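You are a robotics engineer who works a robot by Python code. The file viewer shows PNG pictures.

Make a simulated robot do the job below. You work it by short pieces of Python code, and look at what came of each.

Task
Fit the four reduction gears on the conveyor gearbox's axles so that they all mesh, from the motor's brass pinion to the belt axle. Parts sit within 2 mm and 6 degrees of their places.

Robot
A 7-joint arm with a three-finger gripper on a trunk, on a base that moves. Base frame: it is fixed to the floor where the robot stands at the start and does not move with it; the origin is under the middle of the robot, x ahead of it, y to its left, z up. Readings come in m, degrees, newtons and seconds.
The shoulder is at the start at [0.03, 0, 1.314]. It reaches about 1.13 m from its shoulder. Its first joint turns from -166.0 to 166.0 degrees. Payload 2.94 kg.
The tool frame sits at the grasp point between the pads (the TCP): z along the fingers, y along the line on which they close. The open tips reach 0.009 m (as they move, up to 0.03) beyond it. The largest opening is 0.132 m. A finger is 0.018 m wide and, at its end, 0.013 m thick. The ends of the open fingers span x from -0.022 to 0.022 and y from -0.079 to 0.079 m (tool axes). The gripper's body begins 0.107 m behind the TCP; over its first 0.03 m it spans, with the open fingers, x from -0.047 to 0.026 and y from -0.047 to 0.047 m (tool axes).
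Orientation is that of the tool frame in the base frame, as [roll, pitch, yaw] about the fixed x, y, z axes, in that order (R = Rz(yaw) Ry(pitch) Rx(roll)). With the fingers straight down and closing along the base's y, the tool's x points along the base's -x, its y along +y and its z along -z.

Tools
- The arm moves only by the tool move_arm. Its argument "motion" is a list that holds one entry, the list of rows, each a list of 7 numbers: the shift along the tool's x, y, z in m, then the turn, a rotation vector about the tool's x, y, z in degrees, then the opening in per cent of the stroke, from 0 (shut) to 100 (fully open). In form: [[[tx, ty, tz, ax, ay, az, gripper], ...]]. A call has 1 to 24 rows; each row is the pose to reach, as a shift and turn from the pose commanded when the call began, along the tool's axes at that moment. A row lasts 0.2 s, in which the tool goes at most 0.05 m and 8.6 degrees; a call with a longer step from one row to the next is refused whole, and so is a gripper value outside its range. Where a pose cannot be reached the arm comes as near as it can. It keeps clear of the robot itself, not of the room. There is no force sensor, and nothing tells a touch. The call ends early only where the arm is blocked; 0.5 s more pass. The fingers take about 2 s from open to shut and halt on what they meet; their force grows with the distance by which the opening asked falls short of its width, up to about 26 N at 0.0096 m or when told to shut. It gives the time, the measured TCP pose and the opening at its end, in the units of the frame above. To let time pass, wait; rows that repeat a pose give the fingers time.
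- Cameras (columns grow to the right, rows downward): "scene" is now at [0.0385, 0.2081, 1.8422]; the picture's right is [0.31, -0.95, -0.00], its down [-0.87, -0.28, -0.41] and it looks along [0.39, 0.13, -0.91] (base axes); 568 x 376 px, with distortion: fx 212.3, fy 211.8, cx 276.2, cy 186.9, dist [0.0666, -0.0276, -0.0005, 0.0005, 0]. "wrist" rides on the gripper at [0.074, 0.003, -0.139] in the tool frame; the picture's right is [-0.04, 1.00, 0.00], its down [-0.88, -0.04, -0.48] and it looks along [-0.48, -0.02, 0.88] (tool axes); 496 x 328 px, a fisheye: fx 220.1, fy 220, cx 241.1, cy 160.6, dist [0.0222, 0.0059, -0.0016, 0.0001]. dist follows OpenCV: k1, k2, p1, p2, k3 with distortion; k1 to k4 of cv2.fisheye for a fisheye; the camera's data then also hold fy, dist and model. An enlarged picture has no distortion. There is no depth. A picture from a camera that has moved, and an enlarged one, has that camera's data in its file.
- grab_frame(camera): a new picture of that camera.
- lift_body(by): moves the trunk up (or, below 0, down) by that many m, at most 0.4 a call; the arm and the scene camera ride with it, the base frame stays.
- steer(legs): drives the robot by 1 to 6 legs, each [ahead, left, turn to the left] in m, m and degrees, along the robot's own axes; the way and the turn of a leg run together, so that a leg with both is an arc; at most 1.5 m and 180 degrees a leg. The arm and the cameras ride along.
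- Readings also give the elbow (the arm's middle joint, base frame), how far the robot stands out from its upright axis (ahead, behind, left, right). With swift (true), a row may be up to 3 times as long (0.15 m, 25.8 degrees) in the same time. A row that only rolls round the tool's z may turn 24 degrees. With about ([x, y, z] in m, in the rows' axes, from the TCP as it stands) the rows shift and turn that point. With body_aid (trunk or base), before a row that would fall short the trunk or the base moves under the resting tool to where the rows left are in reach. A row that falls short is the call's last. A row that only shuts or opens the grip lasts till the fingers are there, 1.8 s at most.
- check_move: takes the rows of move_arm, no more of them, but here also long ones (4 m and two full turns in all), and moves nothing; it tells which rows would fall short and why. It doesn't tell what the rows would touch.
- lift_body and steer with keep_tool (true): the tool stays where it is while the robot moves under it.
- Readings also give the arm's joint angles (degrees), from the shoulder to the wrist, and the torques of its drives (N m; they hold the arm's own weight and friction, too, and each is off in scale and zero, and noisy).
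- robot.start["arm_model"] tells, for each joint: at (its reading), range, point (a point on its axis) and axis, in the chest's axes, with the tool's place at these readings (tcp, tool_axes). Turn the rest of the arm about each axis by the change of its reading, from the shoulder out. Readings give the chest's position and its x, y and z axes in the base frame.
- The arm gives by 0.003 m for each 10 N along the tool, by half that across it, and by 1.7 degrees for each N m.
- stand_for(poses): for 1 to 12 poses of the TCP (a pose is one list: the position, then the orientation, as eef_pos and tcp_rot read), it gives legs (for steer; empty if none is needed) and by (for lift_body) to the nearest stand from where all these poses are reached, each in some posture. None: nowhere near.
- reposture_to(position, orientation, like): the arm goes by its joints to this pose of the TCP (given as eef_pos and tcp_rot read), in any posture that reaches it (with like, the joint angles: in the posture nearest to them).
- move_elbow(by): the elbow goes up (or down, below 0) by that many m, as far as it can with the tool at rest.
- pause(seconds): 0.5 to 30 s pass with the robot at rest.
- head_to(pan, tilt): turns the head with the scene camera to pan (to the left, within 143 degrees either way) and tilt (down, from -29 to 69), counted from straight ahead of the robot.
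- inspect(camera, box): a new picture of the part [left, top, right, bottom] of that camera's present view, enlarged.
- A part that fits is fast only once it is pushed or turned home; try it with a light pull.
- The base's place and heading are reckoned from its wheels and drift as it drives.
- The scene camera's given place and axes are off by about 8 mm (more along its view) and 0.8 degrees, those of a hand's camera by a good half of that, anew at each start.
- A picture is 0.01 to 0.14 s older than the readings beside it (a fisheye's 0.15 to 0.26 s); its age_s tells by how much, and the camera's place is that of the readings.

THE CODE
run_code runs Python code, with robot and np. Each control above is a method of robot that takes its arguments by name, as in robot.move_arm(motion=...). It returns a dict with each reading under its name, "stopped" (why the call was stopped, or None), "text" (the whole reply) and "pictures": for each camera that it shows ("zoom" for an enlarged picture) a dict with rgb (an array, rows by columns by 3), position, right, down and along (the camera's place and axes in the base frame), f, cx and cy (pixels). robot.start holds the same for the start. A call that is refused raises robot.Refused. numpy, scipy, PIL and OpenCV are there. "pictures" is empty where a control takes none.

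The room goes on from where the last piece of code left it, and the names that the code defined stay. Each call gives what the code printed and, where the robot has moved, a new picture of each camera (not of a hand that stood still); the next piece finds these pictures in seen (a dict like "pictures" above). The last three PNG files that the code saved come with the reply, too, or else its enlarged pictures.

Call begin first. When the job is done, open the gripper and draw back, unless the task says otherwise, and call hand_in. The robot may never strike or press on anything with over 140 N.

Request:
begin()

```text
The code runs in /workdir/runs/start0.
time: 0.0
eef_pos: [0.4656, -0.266, 1.1083]
tcp_rot: [179.8, -0.1, -179.9]
gripper_width: 0.132
joint angles: [31.6, 13.3, 24.7, 104.7, 0.1, 37.1, -31.7]
joint torques: [-2.91, -25.69, -19.78, -10.39, 0.5, -0.38, 0.32]
elbow: [0.2188, -0.1158, 1.6805]
trunk travel left (down, up): [-0.378, 0.162]
robot x, y, heading: [-0.0015, -0.0017, -0.4]
stands out: [0.532, 0.27, 0.292, 0.354]
chest position: [0.0049, -0.0009, 1.3128]
chest axes: [[1.0, 0.0, -0.0038], [0.0, 1.0, 0.001], [0.0038, -0.001, 1.0]]
head pan, tilt: [18.1, 65.3]
at 0 s; pictures: scene, wrist
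```

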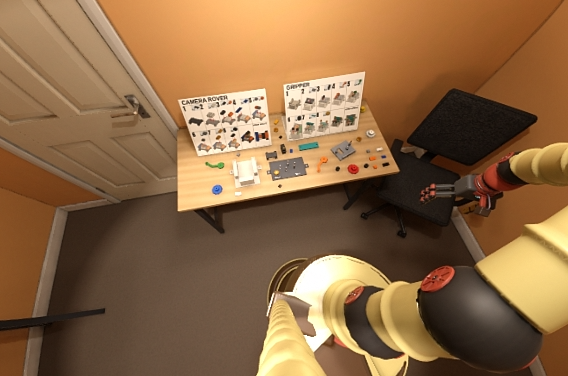

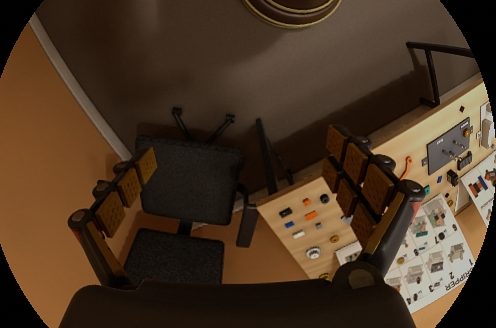

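```python
import json
s=robot.start
print({k:v for k,v in s.items() if k not in('pictures','text')})
print({k:{a:b for a,b in v.items() if a!='rgb'} for k,v in s['pictures'].items()})
from PIL import Image
r=robot.inspect(camera='scene',box=[170,60,410,220])
print(r['text'])
r=robot.inspect(camera='scene',box=[200,130,310,205])
r=robot.inspect(camera='scene',box=[295,115,405,190])
```

```text
{'stopped': None, 'time': 0.0, 'eef_pos': [0.4656, -0.266, 1.1083], 'tcp_rot': [179.8, -0.1, -179.9], 'gripper_width': 0.132, 'joint angles': [31.6, 13.3, 24.7, 104.7, 0.1, 37.1, -31.7], 'joint torques': [-2.91, -25.69, -19.78, -10.39, 0.5, -0.38, 0.32], 'elbow': [0.2188, -0.1158, 1.6805], 'trunk travel left (down, up)': [-0.378, 0.162], 'robot x, y, heading': [-0.0015, -0.0017, -0.4], 'stands out': [0.532, 0.27, 0.292, 0.354], 'chest position': [0.0049, -0.0009, 1.3128], 'chest axes': [[1.0, 0.0, -0.0038], [0.0, 1.0, 0.001], [0.0038, -0.001, 1.0]], 'head pan, tilt': [18.1, 65.3], 'arm_model': {'at': [31.57, 13.33, 24.74, 104.66, 0.13, 37.12, -31.67], 'range': [[-164.0, 164.0], [-84.0, 118.0], [-26.0, 95.0], [2.0, 147.0], [-164.0, 164.0], [-115.0, 115.0], [-172.0, 172.0]], 'point': [[0.0257, 0.0012, -0.1768], [0.025, 0.0014, 0.0012], [0.0681, -0.0254, 0.2189], [0.2129, -0.1146, 0.37], [0.3095, -0.1739, 0.2904], [0.4552, -0.2631, 0.0677], [0.4556, -0.2632, -0.0023]], 'axis': [[0.0038, -0.001, -1.0], [0.5236, 0.852, 0.0011], [0.5236, 0.852, 0.0011], [0.5236, 0.852, 0.0011], [0.5189, -0.3178, -0.7935], [0.5251, 0.8511, 0.0025], [0.0066, -0.0012, -1.0]], 'slides': [False, False, False, False, False, False, False], 'tcp': [0.457, -0.2634, -0.2003], 'tool_axes': [[-1.0, 0.0, -0.0066], [0.0, 1.0, -0.0012], [0.0066, -0.0012, -1.0]]}}
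{'scene': {'position': array([0.0385, 0.2081, 1.8422]), 'right': array([ 0.31  , -0.9507, -0.0022]), 'down': array([-0.8653, -0.2812, -0.415 ]), 'along': array([ 0.3939,  0.1305, -0.9098]), 'f': 212.3, 'cx': 276.2, 'cy': 186.9, 'fy': 211.8, 'dist': array([ 0.0666, -0.0276, -0.0005,  0.0005,  0.    ]), 'model': 'radial', 'age_s': 0.031}, 'wrist': {'position': array([ 0.3925, -0.2607,  1.2475]), 'right': array([0.0418, 0.9992, 0.0019]), 'down': array([ 0.8794, -0.0378,  0.4746]), 'along': array([ 0.4743, -0.0181, -0.8802]), 'f': 220.1, 'cx': 241.1, 'cy': 160.6, 'fy': 220.0, 'dist': array([ 0.0222,  0.0059, -0.0016,  0.0001]), 'model': 'fisheye', 'age_s': 0.172}}
2.39 times; it has an f, cx and cy of its own
at 0 s; pictures: 002_zoom.png, 003_zoom.png, 004_zoom.png
```

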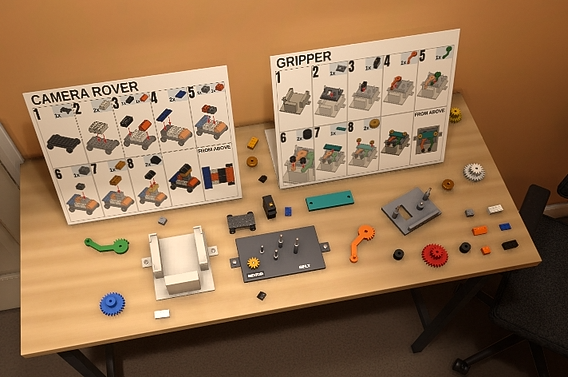

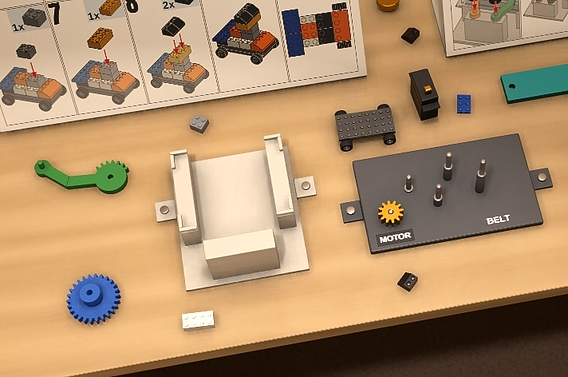

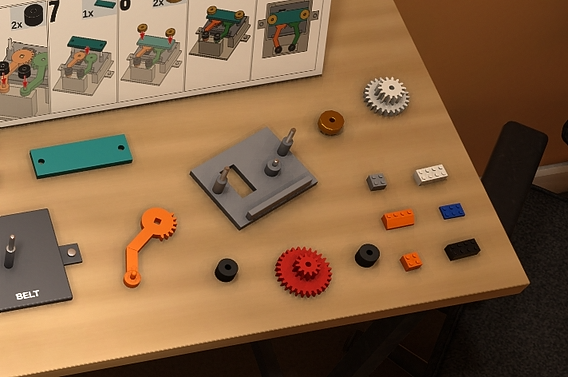

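```python
r=robot.inspect(camera='scene',box=[260,150,320,190])
r=robot.inspect(camera='scene',box=[335,95,395,145])
r=robot.inspect(camera='scene',box=[255,100,315,150])
```

```text
at 0 s; pictures: 005_zoom.png, 006_zoom.png, 007_zoom.png
```

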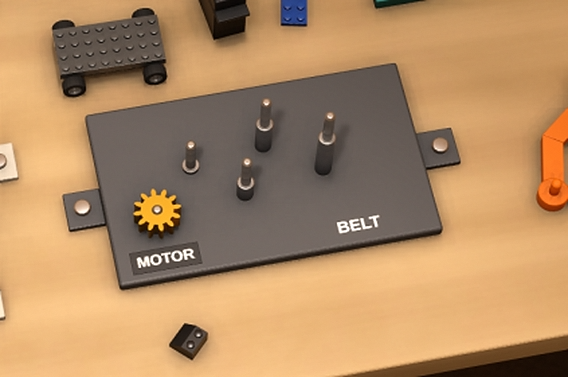

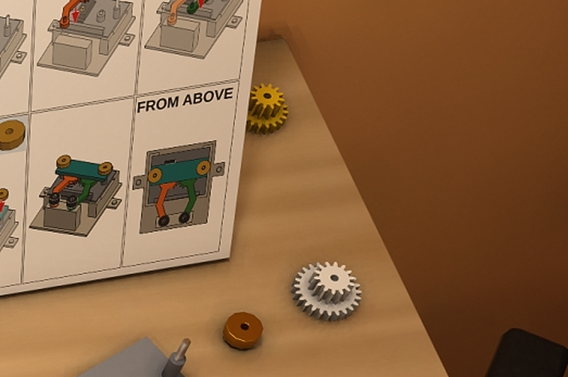

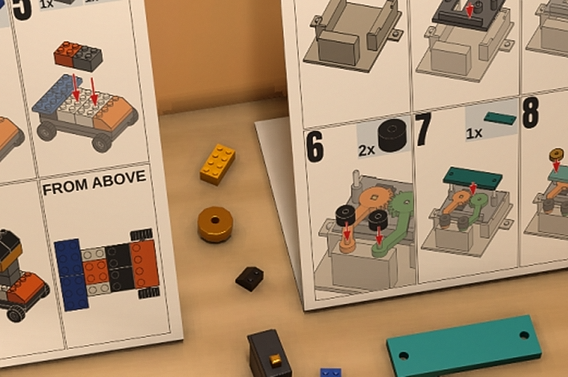

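```python
import cv2, numpy as np
from scipy.spatial.transform import Rotation as Rot
from PIL import Image, ImageDraw
np.set_printoptions(precision=4,suppress=True,linewidth=150)
def Kmat(p): return np.array([[p['f'],0,p['cx']],[0,p.get('fy',p['f']),p['cy']],[0,0,1.]])
def camR(p): return np.stack([p['right'],p['down'],p['along']],1).astype(float)
def norm_xy(p,uv):
    uv=np.array(uv,float).reshape(-1,1,2)
    m=p.get('model',None); d=p.get('dist',None)
    if m=='fisheye': return cv2.fisheye.undistortPoints(uv,Kmat(p),np.array(d,float)).reshape(-1,2)
    if d is not None: return cv2.undistortPoints(uv,Kmat(p),np.array(d,float)).reshape(-1,2)
    return cv2.undistortPoints(uv,Kmat(p),None).reshape(-1,2)
def ray(p,uv):
    n=norm_xy(p,uv); d=np.c_[n,np.ones(len(n))]@camR(p).T
    return d/np.linalg.norm(d,axis=1,keepdims=True)
def onz(p,uv,z):
    d=ray(p,uv); o=np.array(p['position']); t=(z-o[2])/d[:,2]
    r=o+d*t[:,None]
    return r[0] if len(r)==1 else r
def proj(p,X):
    X=np.array(X,float).reshape(-1,3); c=(X-p['position'])@camR(p)
    m=p.get('model',None); d=p.get('dist',None)
    if m=='fisheye': uv=cv2.fisheye.projectPoints(c.reshape(-1,1,3),np.zeros(3),np.zeros(3),Kmat(p),np.array(d,float))[0]
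    else: uv=cv2.projectPoints(c,np.zeros(3),np.zeros(3),Kmat(p),None if d is None else np.array(d,float))[0]
    uv=uv.reshape(-1,2)
    return uv[0] if len(uv)==1 else uv
def tri(obs):
    A=np.zeros((3,3));b=np.zeros(3)
    for p,uv in obs:
        d=ray(p,uv)[0];M=np.eye(3)-np.outer(d,d);A+=M;b+=M@p['position']
    X=np.linalg.solve(A,b)
    return X,[float(np.linalg.norm(np.cross(X-p['position'],ray(p,uv)[0]))) for p,uv in obs]
sc=s['pictures']['scene'];wr=s['pictures']['wrist']
print(tri([(sc,(370.7,133.5)),(wr,(313,253))]))
print(tri([(sc,(398,170.5)),(wr,(256,207))]))
print(r['pictures']['zoom'].keys())
for z in (0.72,0.75,0.78):
  print(z)
  for n,uv in dict(FL=(178,211),FR=(398,170.5),BR=(364,99),BL=(177,131),plate=(287,168),blue=(217,189),red=(353,169),white=(370.5,133.5),yellow=(363,108)).items(): print(n,onz(sc,uv,z))
```

```text
(array([ 0.9608, -0.0589,  0.8339]), [0.005346683944139609, 0.00534668394413979])
(array([ 0.7739, -0.238 ,  0.8111]), [0.006442364722205219, 0.006442364722205118])
dict_keys(['position', 'right', 'down', 'along', 'f', 'cx', 'cy', 'age_s', 'rgb'])
0.72
FL [0.2205 0.8343 0.72  ]
FR [ 0.8473 -0.2808  0.72  ]
BR [ 1.3569 -0.0044  0.72  ]
BL [0.7052 1.1057 0.72  ]
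plate [0.6643 0.346  0.72  ]
blue [0.4062 0.6893 0.72  ]
red [ 0.7784 -0.0312  0.72  ]
white [ 1.0722 -0.0911  0.72  ]
yellow [ 1.2731 -0.0112  0.72  ]
0.75
FL [0.2157 0.8176 0.75  ]
FR [ 0.8257 -0.2677  0.75  ]
BR [1.3217 0.0012 0.75  ]
BL [0.6874 1.0817 0.75  ]
plate [0.6476 0.3423 0.75  ]
blue [0.3964 0.6764 0.75  ]
red [ 0.7586 -0.0248  0.75  ]
white [ 1.0446 -0.0831  0.75  ]
yellow [ 1.2401 -0.0054  0.75  ]
0.78
FL [0.2108 0.8008 0.78  ]
FR [ 0.8041 -0.2546  0.78  ]
BR [1.2864 0.0069 0.78  ]
BL [0.6696 1.0577 0.78  ]
plate [0.6309 0.3386 0.78  ]
blue [0.3866 0.6636 0.78  ]
red [ 0.7388 -0.0184  0.78  ]
white [ 1.0169 -0.0751  0.78  ]
yellow [1.2071 0.0005 0.78  ]
at 0 s; pictures: none, as the robot has not moved
```

```python
TH=np.radians(29.4); nv=np.array([np.cos(TH),np.sin(TH),0]); uvv=np.array([-np.sin(TH),np.cos(TH),0])
def T(p): p=np.array(p); return np.array([p@nv,p@uvv,p[2]])
def B(q): return q[0]*nv+q[1]*uvv+np.array([0,0,q[2]])
for n,uv in dict(FL=(178,211),FR=(398,170.5),BR=(364,99),BL=(177,131),plate=(287,168),blue=(217,189),red=(353,169),white=(370.5,133.5),yellow=(363,108),sRbl=(287,140),sRbr=(359,130),sLbl=(198,156),sLbr=(272,145)).items(): print(n,T(onz(sc,uv,0.82)))
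for n,uv,z in [('wheel1',(365,216),0.03),('wheel2',(402,235),0.03),('seatc',(378,195),0.48),('seatc2',(445,226),0.48),('legL',(219,232),0),('legR',(345,208),0),('baseedge',(290,260),0.2)]: print(n,T(onz(sc,uv,z)))
Image.fromarray(sc['rgb']).resize((1704,1128),Image.LANCZOS).save('a.png')
```

```text
FL [0.5602 0.5779 0.82  ]
FR [ 0.559  -0.5872  0.82  ]
BR [ 1.0869 -0.5958  0.82  ]
BL [1.0662 0.5766 0.82  ]
plate [ 0.694 -0.008  0.82 ]
blue [0.6427 0.3798 0.82  ]
red [ 0.6158 -0.3583  0.82  ]
white [ 0.8222 -0.5372  0.82  ]
yellow [ 1.0173 -0.5637  0.82  ]
sRbl [ 0.8777 -0.0487  0.82  ]
sRbr [ 0.8606 -0.4814  0.82  ]
sLbl [0.8675 0.466  0.82  ]
sLbr [0.8605 0.0441 0.82  ]
wheel1 [ 0.5194 -0.7004  0.03  ]
wheel2 [ 0.3071 -0.9357  0.03  ]
seatc [ 0.5481 -0.6262  0.48  ]
seatc2 [ 0.2681 -0.947   0.48  ]
legL [0.6368 0.5703 0.    ]
legR [ 0.6308 -0.5679  0.    ]
baseedge [0.2745 0.0356 0.2   ]
at 0 s; pictures: a.png
```

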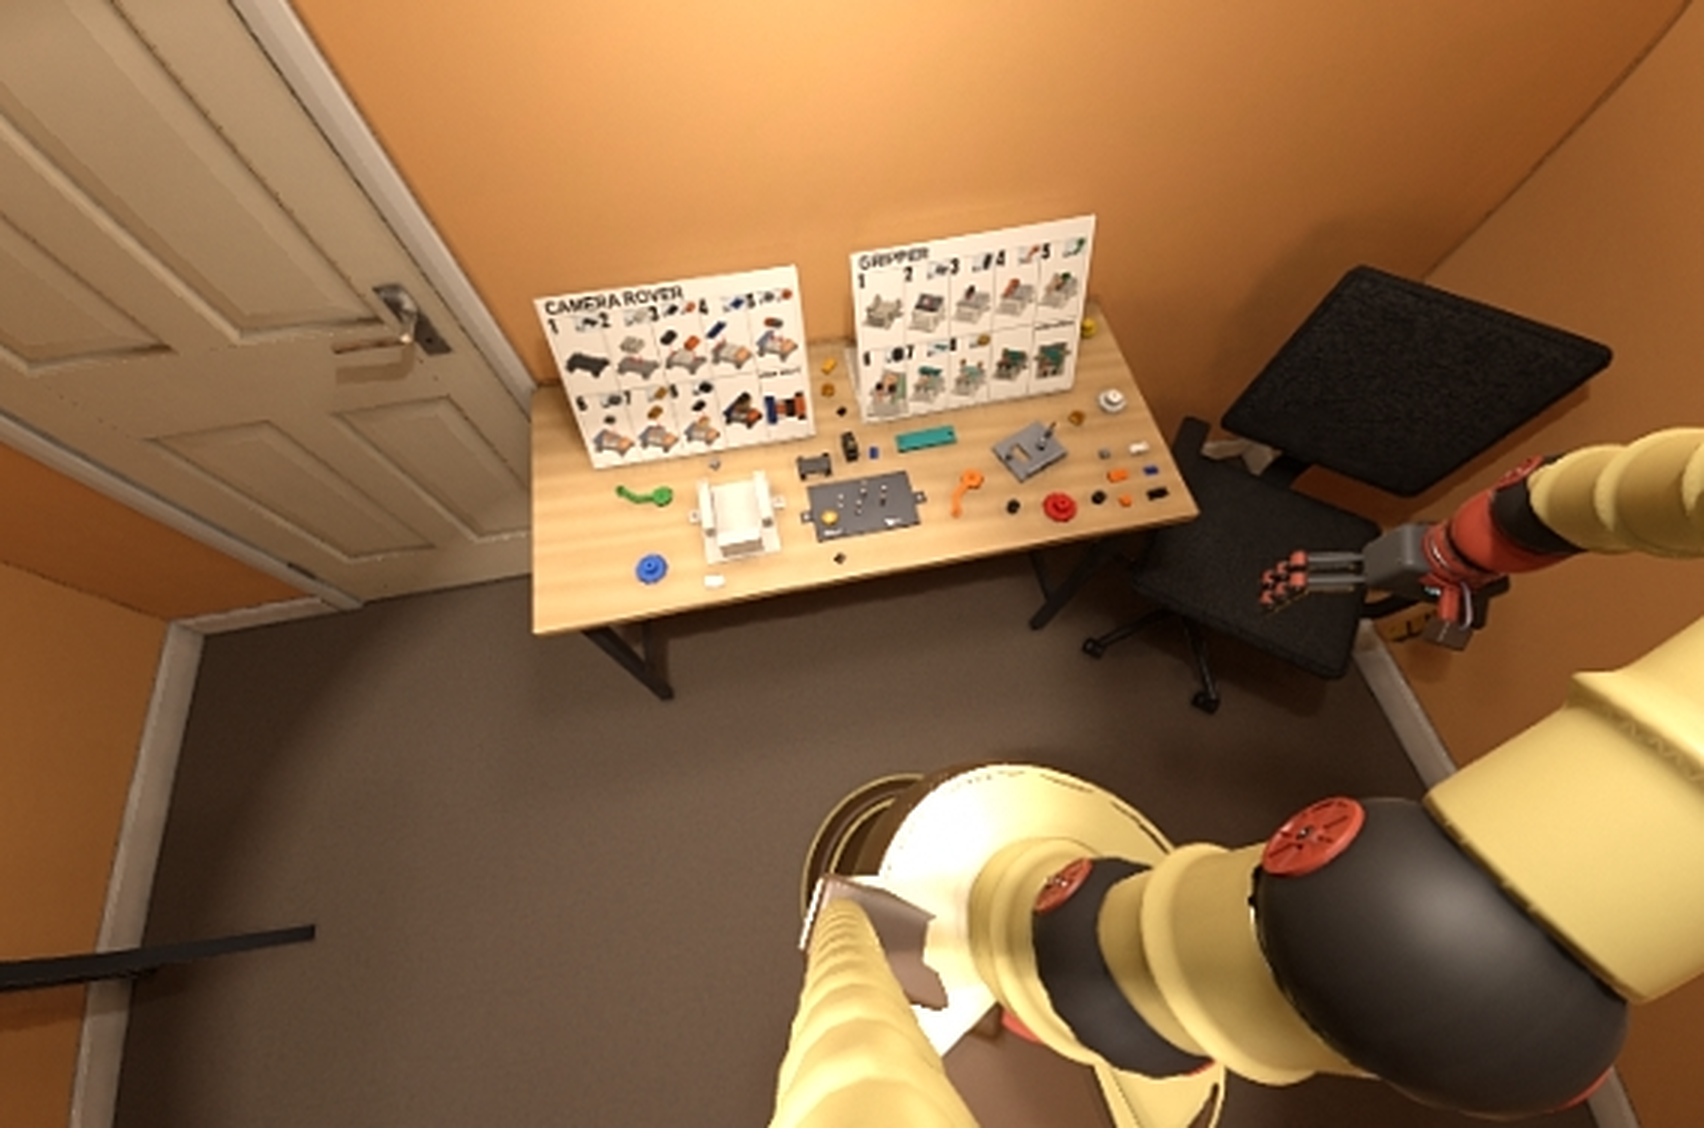

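```python
last=None
def show(r):
    global last
    last=r
    print('t',r['time'],'stop',r['stopped'],'pos',r['eef_pos'],'T',T(r['eef_pos']),'rot',r['tcp_rot'],'w',r['gripper_width'])
r=robot.steer(legs=[[0,0,29.8],[0.2,-0.24,0]]);print(r['text'])
r=robot.head_to(pan=-10,tilt=60);show(r)
```

```text
time: 3.9
eef_pos: [0.829, -0.11, 1.1088]
tcp_rot: [-180.0, -0.1, -150.4]
gripper_width: 0.132
joint angles: [31.5, 13.1, 24.8, 104.9, 0.1, 37.1, -31.6]
joint torques: [-3.5, -24.96, -19.45, -9.97, 0.67, -0.37, 0.29]
elbow: [0.544, -0.1027, 1.6816]
trunk travel left (down, up): [-0.378, 0.162]
robot x, y, heading: [0.295, -0.1101, 29.5]
stands out: [0.53, 0.286, 0.294, 0.352]
chest position: [0.2989, -0.1079, 1.3126]
chest axes: [[0.8694, 0.4941, -0.003], [-0.4941, 0.8694, 0.0002], [0.0027, 0.0013, 1.0]]
head pan, tilt: [18.1, 65.3]
t 5.2 stop None pos [0.8312, -0.111, 1.1072] T [ 0.6697 -0.5047  1.1072] rot [179.9, -0.2, -150.4] w 0.132
at 5 s; pictures: scene, wrist
```

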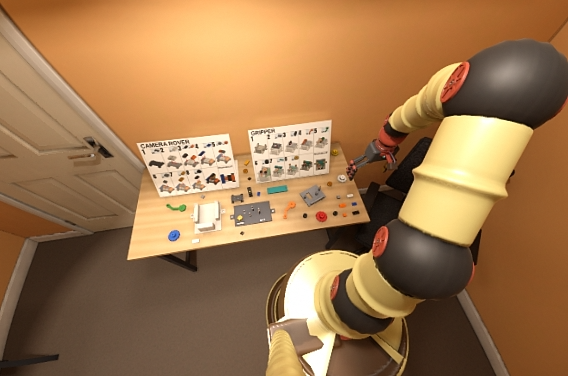

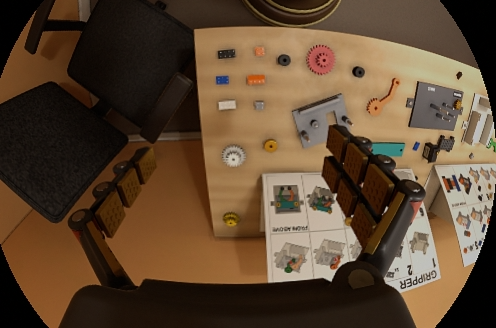

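```python
sc2=seen['scene'];w2=seen['wrist']
Z={}
def zoom(cam,c,half,name=None):
    W,H=(496,328) if cam=='wrist' else (568,376)
    hx=half;hy=half*H/W
    box=[int(round(c[0]-hx)),int(round(c[1]-hy)),int(round(c[0]+hx)),int(round(c[1]+hy))]
    r=robot.inspect(camera=cam,box=box)
    p=r['pictures']['zoom']
    if name: Z[name]=p
    return p
zoom('wrist',(320,59),40,'red0');zoom('wrist',(234,156),40,'white0');zoom('wrist',(232,219),40,'yel0')
print({k:v for k,v in Z['red0'].items() if k!='rgb'},Z['red0']['rgb'].shape)
print({k:v for k,v in w2.items() if k!='rgb'})
```

```text
{'position': array([ 0.7659, -0.1434,  1.2469]), 'right': array([-0.4569,  0.8895,  0.0016]), 'down': array([0.7829, 0.4012, 0.4755]), 'along': array([ 0.4223,  0.2185, -0.8797]), 'f': 1013.6, 'cx': -188.0, 'cy': 797.8, 'age_s': 0.179} (496, 496, 3)
{'position': array([ 0.7659, -0.1434,  1.2469]), 'right': array([-0.4569,  0.8895,  0.0016]), 'down': array([0.7829, 0.4012, 0.4755]), 'along': array([ 0.4223,  0.2185, -0.8797]), 'f': 220.1, 'cx': 241.1, 'cy': 160.6, 'fy': 220.0, 'dist': array([ 0.0222,  0.0059, -0.0016,  0.0001]), 'model': 'fisheye', 'age_s': 0.179}
at 5 s; pictures: 011_zoom.png, 012_zoom.png, 013_zoom.png
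```

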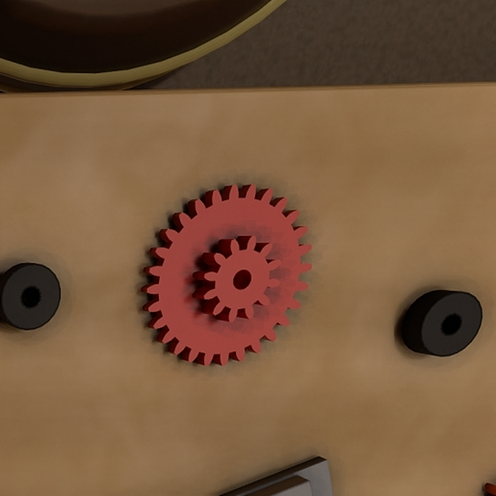

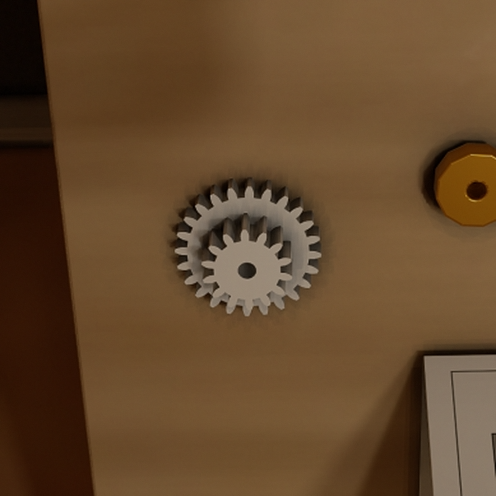

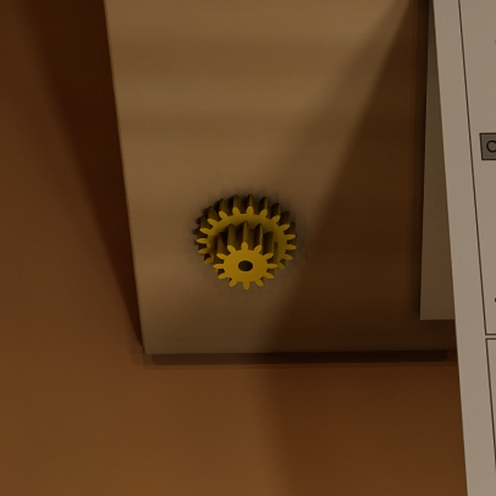

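```python
def Rdown(yaw=0,tilt=0):
    # yaw relative to table normal; tilt>0: fingers point forward (away from camera side)
    return Rot.from_euler('z',np.degrees(TH)+180+yaw,degrees=True)*Rot.from_euler('x',180,degrees=True)*Rot.from_euler('y',-tilt,degrees=True)
def pose(r=None):
    r=r or last
    return np.array(r['eef_pos'],float),Rot.from_euler('xyz',r['tcp_rot'],degrees=True)
GR=100.
LOG=[]
def rows_to(p0,R0,p1,R1,g,step=0.04,astep=7,hold=0):
    d=R0.inv().apply(p1-p0); a=(R0.inv()*R1).as_rotvec(degrees=True)
    n=max(1,int(np.ceil(np.linalg.norm(d)/step)),int(np.ceil(np.linalg.norm(a)/astep)))
    rows=[list(map(float,np.r_[d*k/n,a*k/n,g])) for k in range(1,n+1)]
    return rows+[rows[-1]]*hold
CMD=None
def sync():
    global CMD
    CMD=pose()
def mv(rows,**kw):
    global CMD
    r=robot.move_arm(motion=[rows],**kw)
    p0,R0=CMD; e=np.array(rows[-1])
    CMD=(p0+R0.apply(e[:3]),R0*Rot.from_rotvec(e[3:6],degrees=True))
    show(r)
    p,R=pose(r)
    print('   meas-cmd mm (T)',T(p-CMD[0])*1000,'deg',(R*CMD[1].inv()).as_rotvec(degrees=True))
    LOG.append((CMD,p,R))
    if r['stopped']: print(r['text'])
    return r
def go(qT=None,R1=None,g=None,step=0.04,astep=7,hold=0,**kw):
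    global GR
    if g is not None: GR=float(g)
    p1=CMD[0] if qT is None else B(qT)
    if R1 is None: R1=CMD[1]
    while True:
        rows=rows_to(*CMD,p1,R1,GR,step,astep,hold)
        r=mv(rows[:24],**kw)
        if len(rows)<=24 or r['stopped']: return r
def rel(dT,**kw): return go(T(CMD[0])+np.array(dT,float),**kw)
sync()
print(Rdown().as_euler('xyz',degrees=True), Rdown(0,10).apply([0,0,1]))
r=go([0.68,-0.36,1.0],Rdown())
print(r['pictures'].keys(), r['joint angles'])
```

```text
[ 180.     0.  -150.6] [ 0.1513  0.0852 -0.9848]
t 7.2 stop None pos [0.7676, 0.0224, 1.0022] T [ 0.6797 -0.3573  1.0022] rot [-180.0, 0.1, -150.5] w 0.132
   meas-cmd mm (T) [-0.26    2.6975  2.2   ] deg [ 0.0492 -0.0871  0.1   ]
dict_keys([]) [15.2, 17.0, 32.8, 108.2, 0.4, 21.6, -15.4]
at 7 s; pictures: scene, wrist
```

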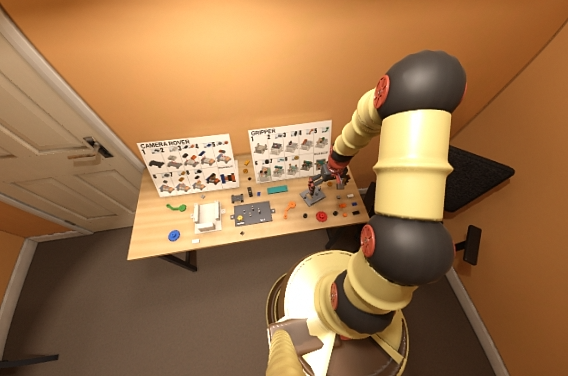

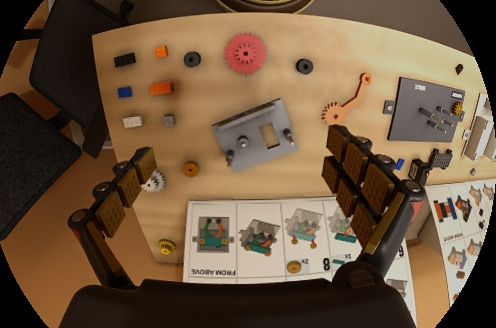

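```python
w3=seen['wrist']
zoom('wrist',(245,53),40,'red1');zoom('wrist',(168,246),40,'yel1');zoom('wrist',(152,181),40,'white1')
```

```text
at 7 s; pictures: 016_zoom.png, 017_zoom.png, 018_zoom.png
```

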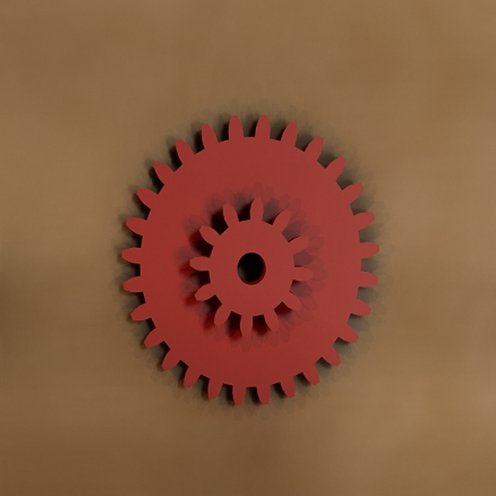

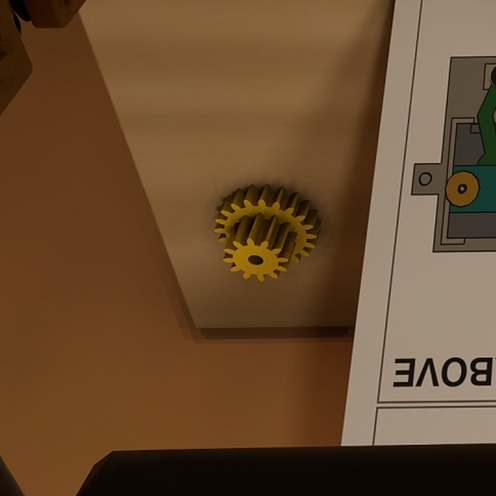

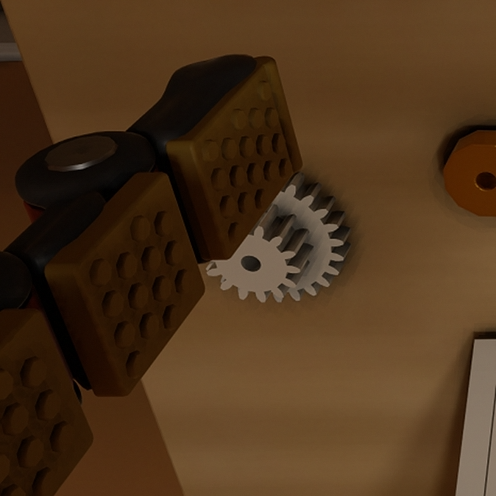

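```python
for n,a,b in [('red',(242.5,280),(251.5,268)),('white',(247,270.5),(250,263)),('yel',(245.5,266),(255.5,260))]:
    X,e=tri([(Z[n+'0'],a),(Z[n+'1'],b)]);print(n,T(X),e)
def topview(p,cT,size=0.08,px=640):
    # image: up = +n, left = +u
    k=(np.arange(px)-(px-1)/2)*size/px
    cc,rr=np.meshgrid(k,k)
    X=B(cT)[None]+(-rr.reshape(-1,1))*nv+(-cc.reshape(-1,1))*uvv
    if p.get('dist',None) is None:
        c=(X-p['position'])@camR(p); uv=np.c_[c[:,0]/c[:,2]*p['f']+p['cx'],c[:,1]/c[:,2]*p['f']+p['cy']]
    else: uv=proj(p,X)
    uv=uv.reshape(px,px,2).astype(np.float32)
    return cv2.remap(p['rgb'],uv[...,0],uv[...,1],cv2.INTER_CUBIC)
def save(im,n): Image.fromarray(im).save(n+'.png')
r=go([0.70,-0.01,0.96],Rdown())
```

```text
red [ 0.6113 -0.348   0.8435] [0.0008608377184321101, 0.0008608377184320441]
white [ 0.8115 -0.5244  0.843 ] [0.0005359734744319212, 0.000535973474431807]
yel [ 0.9963 -0.5414  0.8415] [0.00044536595260425565, 0.0004453659526039845]
t 9.6 stop None pos [0.6128, 0.3341, 0.9618] T [ 0.6979 -0.0098  0.9618] rot [-179.9, 0.1, -150.5] w 0.132
   meas-cmd mm (T) [-2.1092  0.2467  1.8   ] deg [-0.0379 -0.1362  0.0999]
at 10 s; pictures: scene, wrist
```

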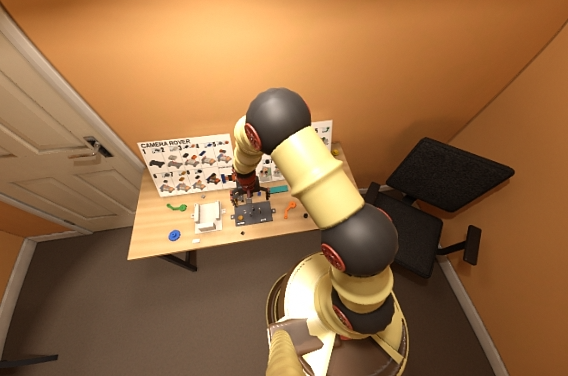

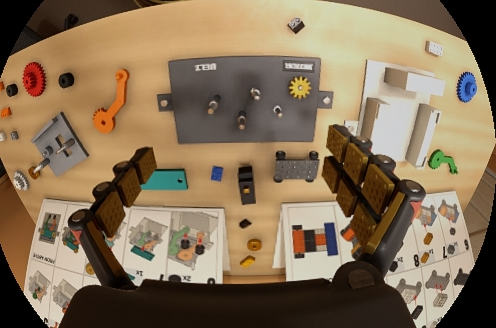

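```python
w4=seen['wrist']
zoom('wrist',(260,103),58,'pl0');zoom('wrist',(466,86),28,'blue0');zoom('scene',(253,212),25,'pls0')
```

```text
at 10 s; pictures: 021_zoom.png, 022_zoom.png, 023_zoom.png
```

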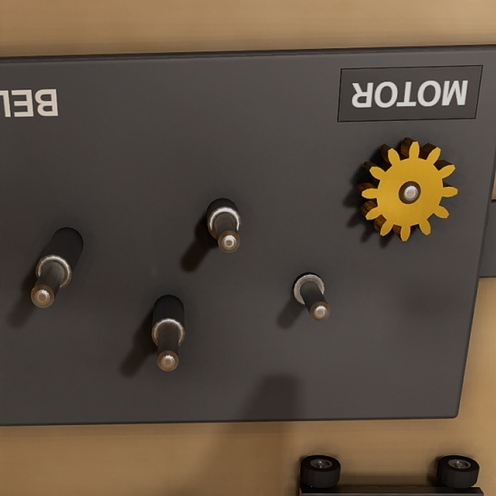

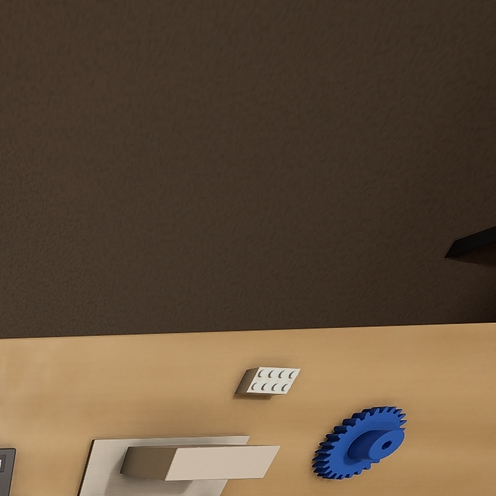

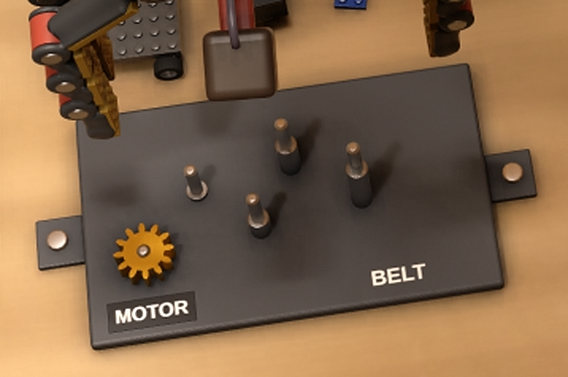

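```python
def zat(X,half,name=None,cam='wrist'):
    # zoom at world point X
    f=robot.grab_frame(camera=cam)['pictures'][cam]
    c=proj(f,X); return zoom(cam,c,half,name)
PC=B([0.695,-0.005,0.84])
r=go([0.76,0.0,0.94]);zat(PC,70,'pl1')
r=go([0.64,0.06,0.94]);zat(PC,60,'pl2')
r=go([0.66,-0.07,0.94]);zat(PC,60,'pl3')
```

```text
t 11.2 stop None pos [0.6618, 0.3745, 0.9395] T [0.7604 0.0014 0.9395] rot [-180.0, 0.1, -150.5] w 0.132
   meas-cmd mm (T) [ 0.4128  1.3895 -0.5   ] deg [ 0.0492 -0.0871  0.1   ]
t 13.2 stop None pos [0.526, 0.3663, 0.9426] T [0.6381 0.0609 0.9426] rot [-180.0, 0.2, -150.5] w 0.132
   meas-cmd mm (T) [-1.9235  0.9102  2.6   ] deg [ 0.0983 -0.1742  0.1   ]
t 14.5 stop None pos [0.6079, 0.2626, 0.9415] T [ 0.6585 -0.0696  0.9415] rot [179.7, 0.0, -150.5] w 0.132
   meas-cmd mm (T) [-1.4778  0.3604  1.5   ] deg [0.2612 0.1475 0.1   ]
at 14 s; pictures: scene, wrist, 026_zoom.png, 029_zoom.png, 032_zoom.png
```

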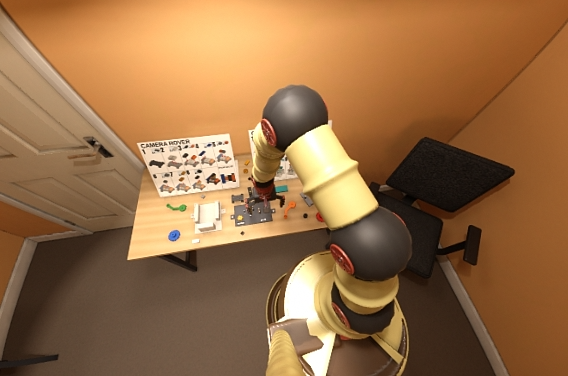

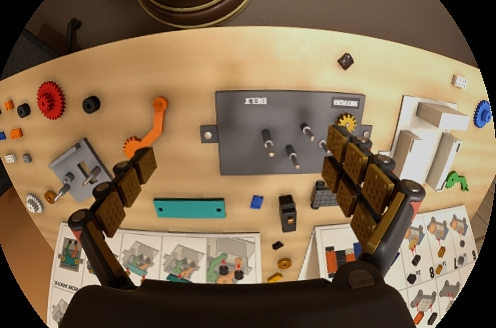

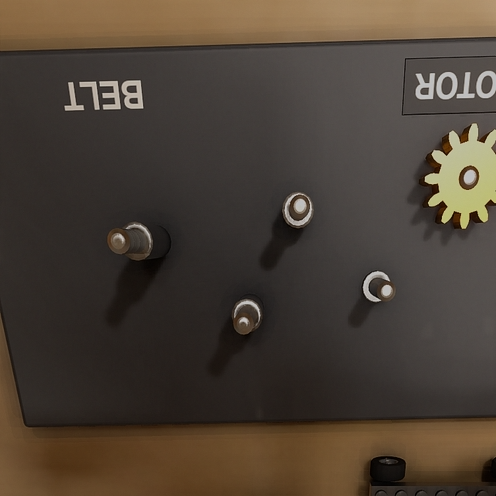

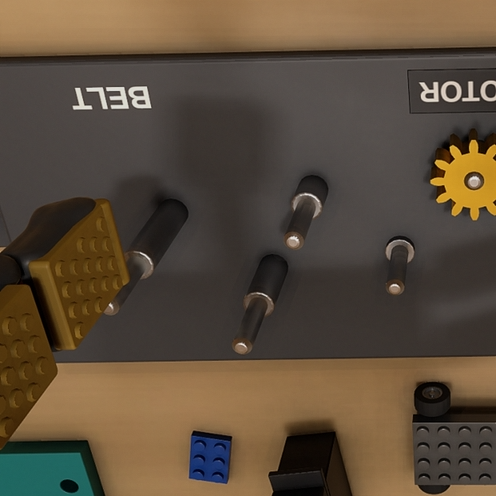

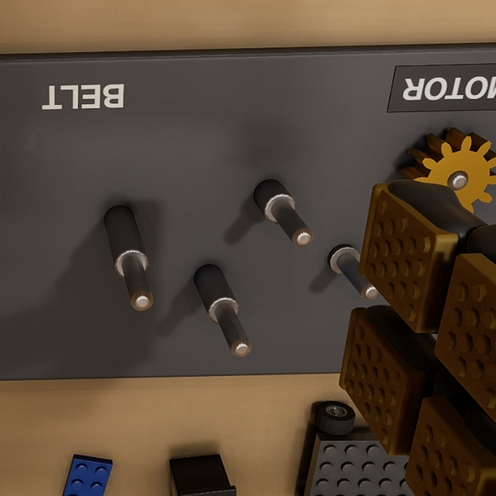

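```python
OB={'M':{'pl0':(410.5,193),'pl1':(469,177),'pl2':(474.5,181),'pl3':(457.5,180.5)},
'A1':{'pl0':(319,311),'pl1':(386.5,292),'pl2':(395.5,286),'pl3':(370,291)},
'A2':{'pl0':(229,241),'pl1':(300,207),'pl2':(294.5,240),'pl3':(302.5,236)},
'A3':{'pl0':(168,361),'pl1':(243,324),'pl2':(241.5,345),'pl3':(240,347.5)},
'A4':{'pl0':(42,295.5),'pl1':(119,242),'pl3':(141.5,300.5)},
'C1':{'pl0':(309,289),'pl1':(377.5,287),'pl2':(400,250),'pl3':(345,261)},
'C2':{'pl0':(224,221),'pl1':(298,210.5),'pl2':(307,205),'pl3':(279,207)},
'C3':{'pl0':(168,334),'pl1':(246.5,315),'pl2':(259,304),'pl3':(223,310)},
'C4':{'pl0':(53.5,271),'pl1':(137,242),'pl3':(131,264)},
'lab':{'pl0':(338,121),'pl1':(403,114),'pl2':(410.5,112.5),'pl3':(387.5,111)}}
P={}
for n,o in OB.items():
    X,e=tri([(Z[k],uv) for k,uv in o.items()]);P[n]=T(X);print(n,T(X),np.array(e)*1000)
for a,b in [('M','A1'),('A1','A2'),('A2','A3'),('A3','A4'),('M','A2'),('A1','A3'),('A2','A4')]: print(a,b,np.linalg.norm((P[a]-P[b])[:2])*1000)
ims=[topview(Z['red1'],T(onz(Z['red1'],(251.5,268),0.843)),0.08,480),topview(Z['white0'],T(onz(Z['white0'],(247,270.5),0.843)),0.08,480),topview(Z['yel0'],T(onz(Z['yel0'],(245.5,266),0.843)),0.08,480)]
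save(np.hstack(ims),'a')
```

```text
M [0.6711 0.0639 0.8432] [1.0047 1.2407 0.9694 2.0882]
A1 [0.7017 0.0376 0.8545] [0.6541 1.0273 0.7555 1.6376]
A2 [0.6777 0.0104 0.866 ] [0.5168 0.9885 0.9589 1.4122]
A3 [ 0.7071 -0.0074  0.8769] [0.6799 0.9336 0.6101 1.3037]
A4 [ 0.6842 -0.0383  0.889 ] [0.4838 0.6863 1.0703]
C1 [0.7013 0.0378 0.8318] [0.8611 1.0197 0.4156 1.8494]
C2 [0.6774 0.0104 0.8426] [0.8978 0.897  0.9699 1.6671]
C3 [ 0.7068 -0.0073  0.854 ] [0.6374 1.1425 0.9472 1.4337]
C4 [ 0.6841 -0.0381  0.8656] [0.635  0.7441 1.321 ]
lab [0.6524 0.0445 0.8303] [0.7707 1.2141 0.9718 1.9299]
M A1 40.30027349349635
A1 A2 36.22576013101307
A2 A3 34.345382674355356
A3 A4 38.37373670144531
M A2 53.90280279675667
A1 A3 45.377224135704004
A2 A4 49.12626806577787
at 14 s; pictures: a.png
```

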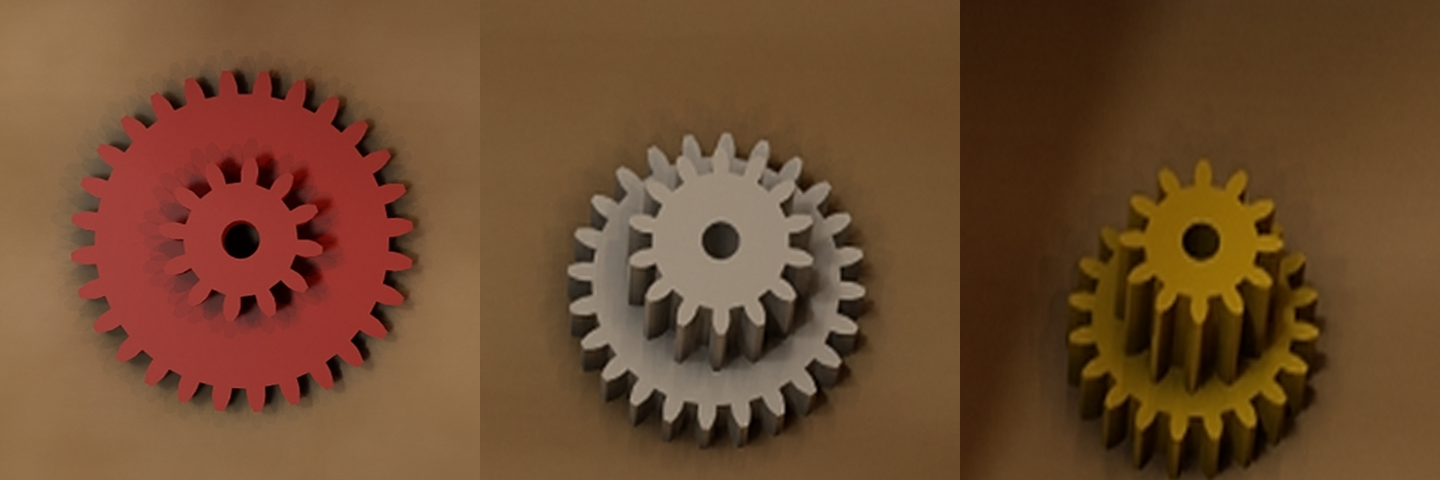

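```python
r=go([0.68,0.33,0.98],Rdown(0));print(r['joint angles'])
zat(B([0.635,0.375,0.835]),40,'blue1')
r=go([0.62,0.37,0.94],Rdown(0));print(r['joint angles'])
zat(B([0.635,0.375,0.835]),40,'blue2')
r=go([0.62,0.2,0.98],Rdown(0))
r=go([0.55,-0.05,0.98],Rdown(0))
r=go(g=22,hold=8)
zat(CMD[0],35,'gr_s',cam='scene')
```

```text
t 17.8 stop None pos [0.4281, 0.6238, 0.9814] T [0.6792 0.3333 0.9814] rot [-180.0, 0.1, -150.5] w 0.132
   meas-cmd mm (T) [-0.8076  3.3073  1.4   ] deg [ 0.0492 -0.0871  0.1   ]
[-51.9, 47.9, 20.1, 65.5, -0.1, 46.0, 52.1]
t 19.6 stop None pos [0.3554, 0.6258, 0.9412] T [0.6168 0.3707 0.9412] rot [-180.0, 0.1, -150.5] w 0.132
   meas-cmd mm (T) [-3.163   0.7384  1.2   ] deg [ 0.0492 -0.0871  0.1   ]
[-57.7, 50.7, 21.2, 64.5, -0.2, 43.1, 58.0]
t 21.8 stop None pos [0.441, 0.4777, 0.982] T [0.6187 0.1997 0.982 ] rot [-180.0, 0.1, -150.5] w 0.132
   meas-cmd mm (T) [-1.29   -0.3097  2.    ] deg [ 0.0492 -0.0871  0.1   ]
t 24.2 stop None pos [0.5031, 0.225, 0.9812] T [ 0.5488 -0.051   0.9812] rot [-180.0, 0.1, -150.5] w 0.132
   meas-cmd mm (T) [-1.239  -0.9506  1.2   ] deg [ 0.0492 -0.0871  0.1   ]
t 28.2 stop None pos [0.5031, 0.227, 0.9813] T [ 0.5497 -0.0492  0.9813] rot [-179.7, -0.1, -150.4] w 0.0295
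   meas-cmd mm (T) [-0.2572  0.7919  1.3   ] deg [-0.3103 -0.0607  0.2003]
at 28 s; pictures: scene, wrist, 036_zoom.png, 039_zoom.png, 044_zoom.png
```

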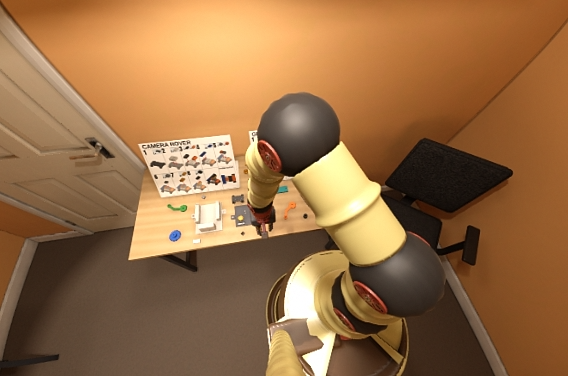

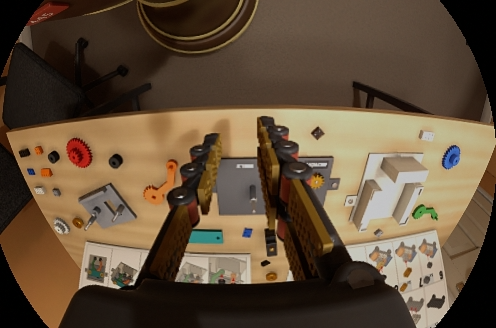

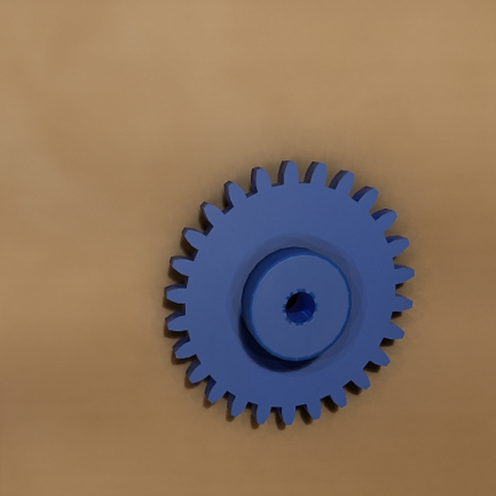

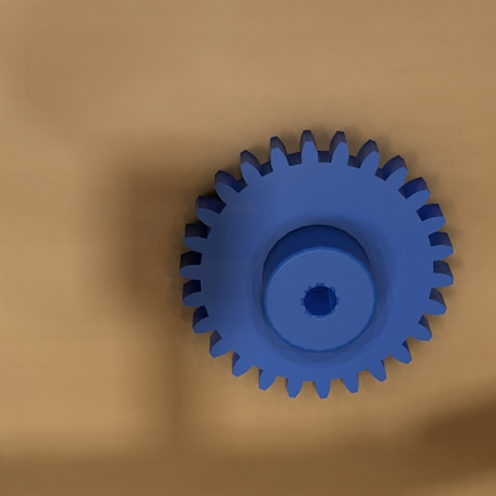

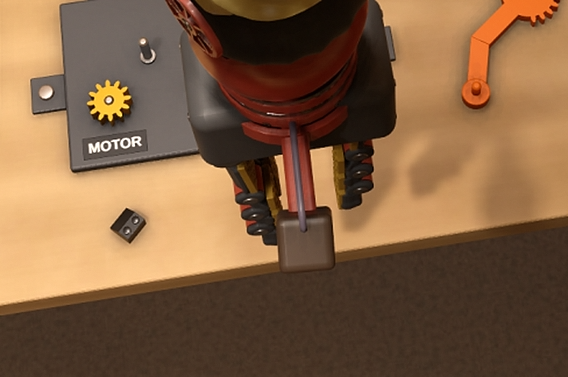

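```python
zoom('wrist',(240,155),50,'f22');POS22=pose()
r=go([0.62,-0.42,1.10],Rdown(0))
zat(CMD[0],28,'gs1',cam='scene');PS1=pose()
r=go([0.62,-0.42,1.10],Rdown(-70))
zat(CMD[0],28,'gs2',cam='scene');PS2=pose();print(r['joint angles'])
```

```text
t 31.3 stop None pos [0.7459, -0.0611, 1.101] T [ 0.6198 -0.4194  1.101 ] rot [-179.8, 0.2, -150.6] w 0.0295
   meas-cmd mm (T) [-0.1558  0.6037  1.    ] deg [-0.0761 -0.2724 -0.0003]
t 34.1 stop None pos [0.745, -0.0602, 1.1015] T [ 0.6195 -0.4182  1.1015] rot [-179.8, 0.2, 139.3] w 0.0295
   meas-cmd mm (T) [-0.4981  1.8296  1.5   ] deg [-0.282  -0.0215 -0.1003]
[25.0, 2.5, 32.4, 114.1, -0.2, 30.7, 45.4]
at 34 s; pictures: scene, wrist, 046_zoom.png, 049_zoom.png, 052_zoom.png
```

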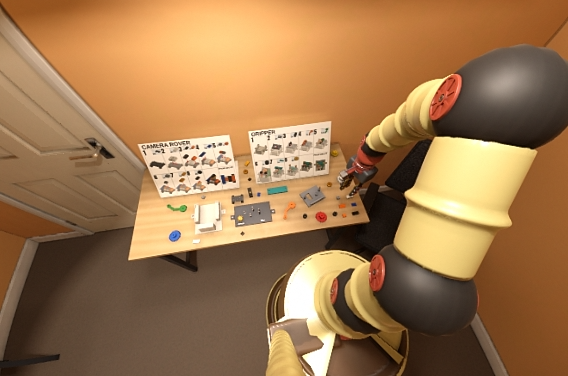

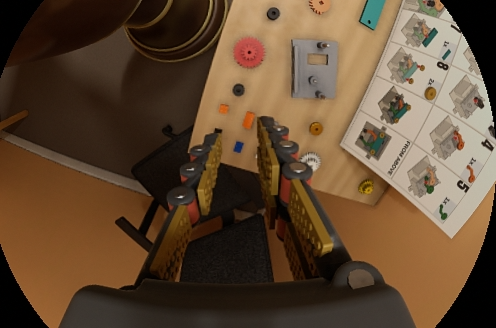

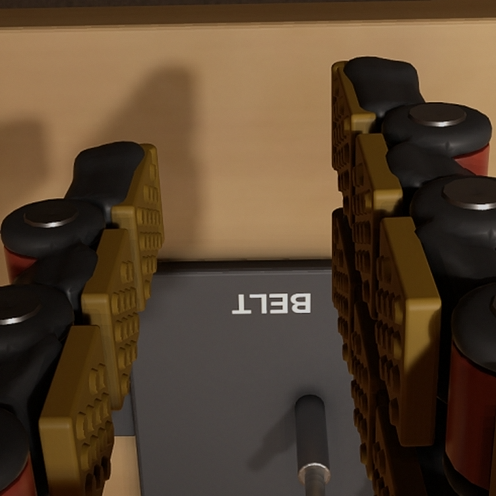

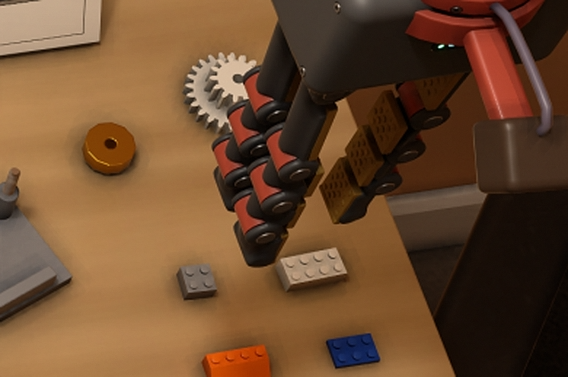

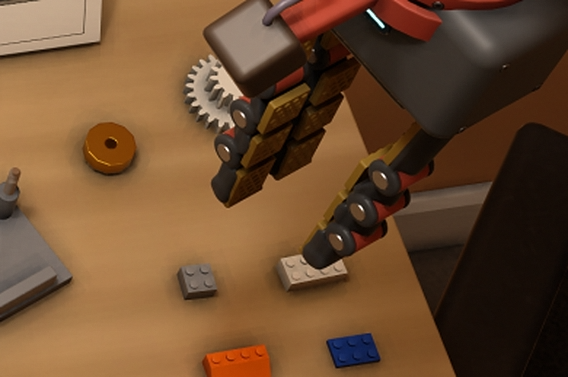

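```python
def totool(p,ps):
    q=dict(p); Ri=ps[1].inv()
    q['position']=Ri.apply(p['position']-ps[0])
    for k in('right','down','along'): q[k]=Ri.apply(p[k])
    return q
ft=totool(Z['f22'],POS22);print({k:v for k,v in ft.items() if k!='rgb'})
def onplane(p,uv,ax,val):
    d=ray(p,uv)[0];t=(val-p['position'][ax])/d[ax];return p['position']+d*t
for uv in [(156,146),(135,208),(128,231),(110,294),(100,327),(72,421),(80,152),(70,200),(3,240)]: print('single',uv,onplane(ft,uv,0,0.009)*1000)
for uv in [(334,64),(348,116),(357,135),(373,192),(383,220),(410,310),(415,66),(490,130)]: print('double',uv,onplane(ft,uv,0,0.022)*1000)
g1=totool(Z['gs1'],PS1);g2=totool(Z['gs2'],PS2)
print(tri([(ft,(156,146)),(g1,(335,224))]))
print(tri([(ft,(334,64)),(g2,(227,207))]))
```

```text
{'position': array([ 0.0727,  0.0031, -0.1396]), 'right': array([-0.045 ,  0.9989, -0.0017]), 'down': array([-0.8793, -0.0404, -0.4746]), 'along': array([-0.4742, -0.0199,  0.8802]), 'f': 1064.4, 'cx': 253.6, 'cy': 276.1, 'age_s': 0.166}
single (156, 146) [  9.     -15.6547  25.312 ]
single (135, 208) [  9.     -16.7771   0.9525]
single (128, 231) [  9.     -17.0159  -6.6499]
single (110, 294) [  9.     -17.4277 -24.4701]
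single (100, 327) [  9.     -17.6783 -32.3684]
single (72, 421) [  9.     -18.2163 -50.9059]
single (80, 152) [  9.     -28.0795  24.0763]
single (70, 200) [  9.     -26.8213   4.7905]
single (3, 240) [  9.     -34.1996  -7.869 ]
double (334, 64) [22.     13.7407 23.8954]
double (348, 116) [22.     14.0344 -0.0876]
double (357, 135) [22.     14.6299 -7.4715]
double (373, 192) [ 22.      14.8734 -26.0202]
double (383, 220) [ 22.      15.2059 -33.6565]
double (410, 310) [ 22.      15.5909 -53.3778]
double (415, 66) [22.     26.0929 21.0277]
double (490, 130) [22.     32.0265 -7.7324]
(array([ 0.0199, -0.0126, -0.0018]), [0.0003956522953112777, 0.0003956522953112541])
(array([0.0234, 0.0099, 0.0096]), [0.004163633328176981, 0.004163633328177018])
at 34 s; pictures: none, as the robot has not moved
```

```python
r=go([0.62,-0.36,1.0],Rdown(0),g=45)
RED=np.array([0.6113,-0.348,0.843])
VC={}
def shot(X,half,name):
    p=zat(X,half,name);VC[name]=(CMD,pose());return p
r=go([0.675,-0.348,0.93]);shot(B(RED-[0,0,0.01]),38,'r2')
r=go([0.58,-0.348,0.92]);shot(B(RED-[0,0,0.01]),38,'r3')
r=go([0.6113,-0.348,0.90]);shot(B(RED-[0,0,0.01]),38,'r4')
```

```text
t 36.8 stop None pos [0.7172, -0.0074, 1.0027] T [ 0.6212 -0.3585  1.0027] rot [-179.8, -0.1, -150.7] w 0.0593
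   meas-cmd mm (T) [1.2019 1.4768 2.7   ] deg [-0.2233 -0.0109 -0.0998]
t 38.5 stop None pos [0.759, 0.0296, 0.9316] T [ 0.6758 -0.3468  0.9316] rot [-179.8, 0.0, -150.8] w 0.0593
   meas-cmd mm (T) [0.782 1.192 1.6  ] deg [-0.1744 -0.0979 -0.2   ]
t 39.6 stop None pos [0.6755, -0.0184, 0.923] T [ 0.5795 -0.3476  0.923 ] rot [-179.8, 0.1, -150.8] w 0.0593
   meas-cmd mm (T) [-0.5277  0.3642  3.    ] deg [-0.1255 -0.1851 -0.2002]
t 40.3 stop None pos [0.7031, -0.0039, 0.9014] T [ 0.6106 -0.3486  0.9014] rot [-179.8, 0.0, -150.8] w 0.0593
   meas-cmd mm (T) [-0.6641 -0.5522  1.4   ] deg [-0.1744 -0.0979 -0.2   ]
at 40 s; pictures: scene, wrist, 057_zoom.png, 060_zoom.png, 063_zoom.png
```

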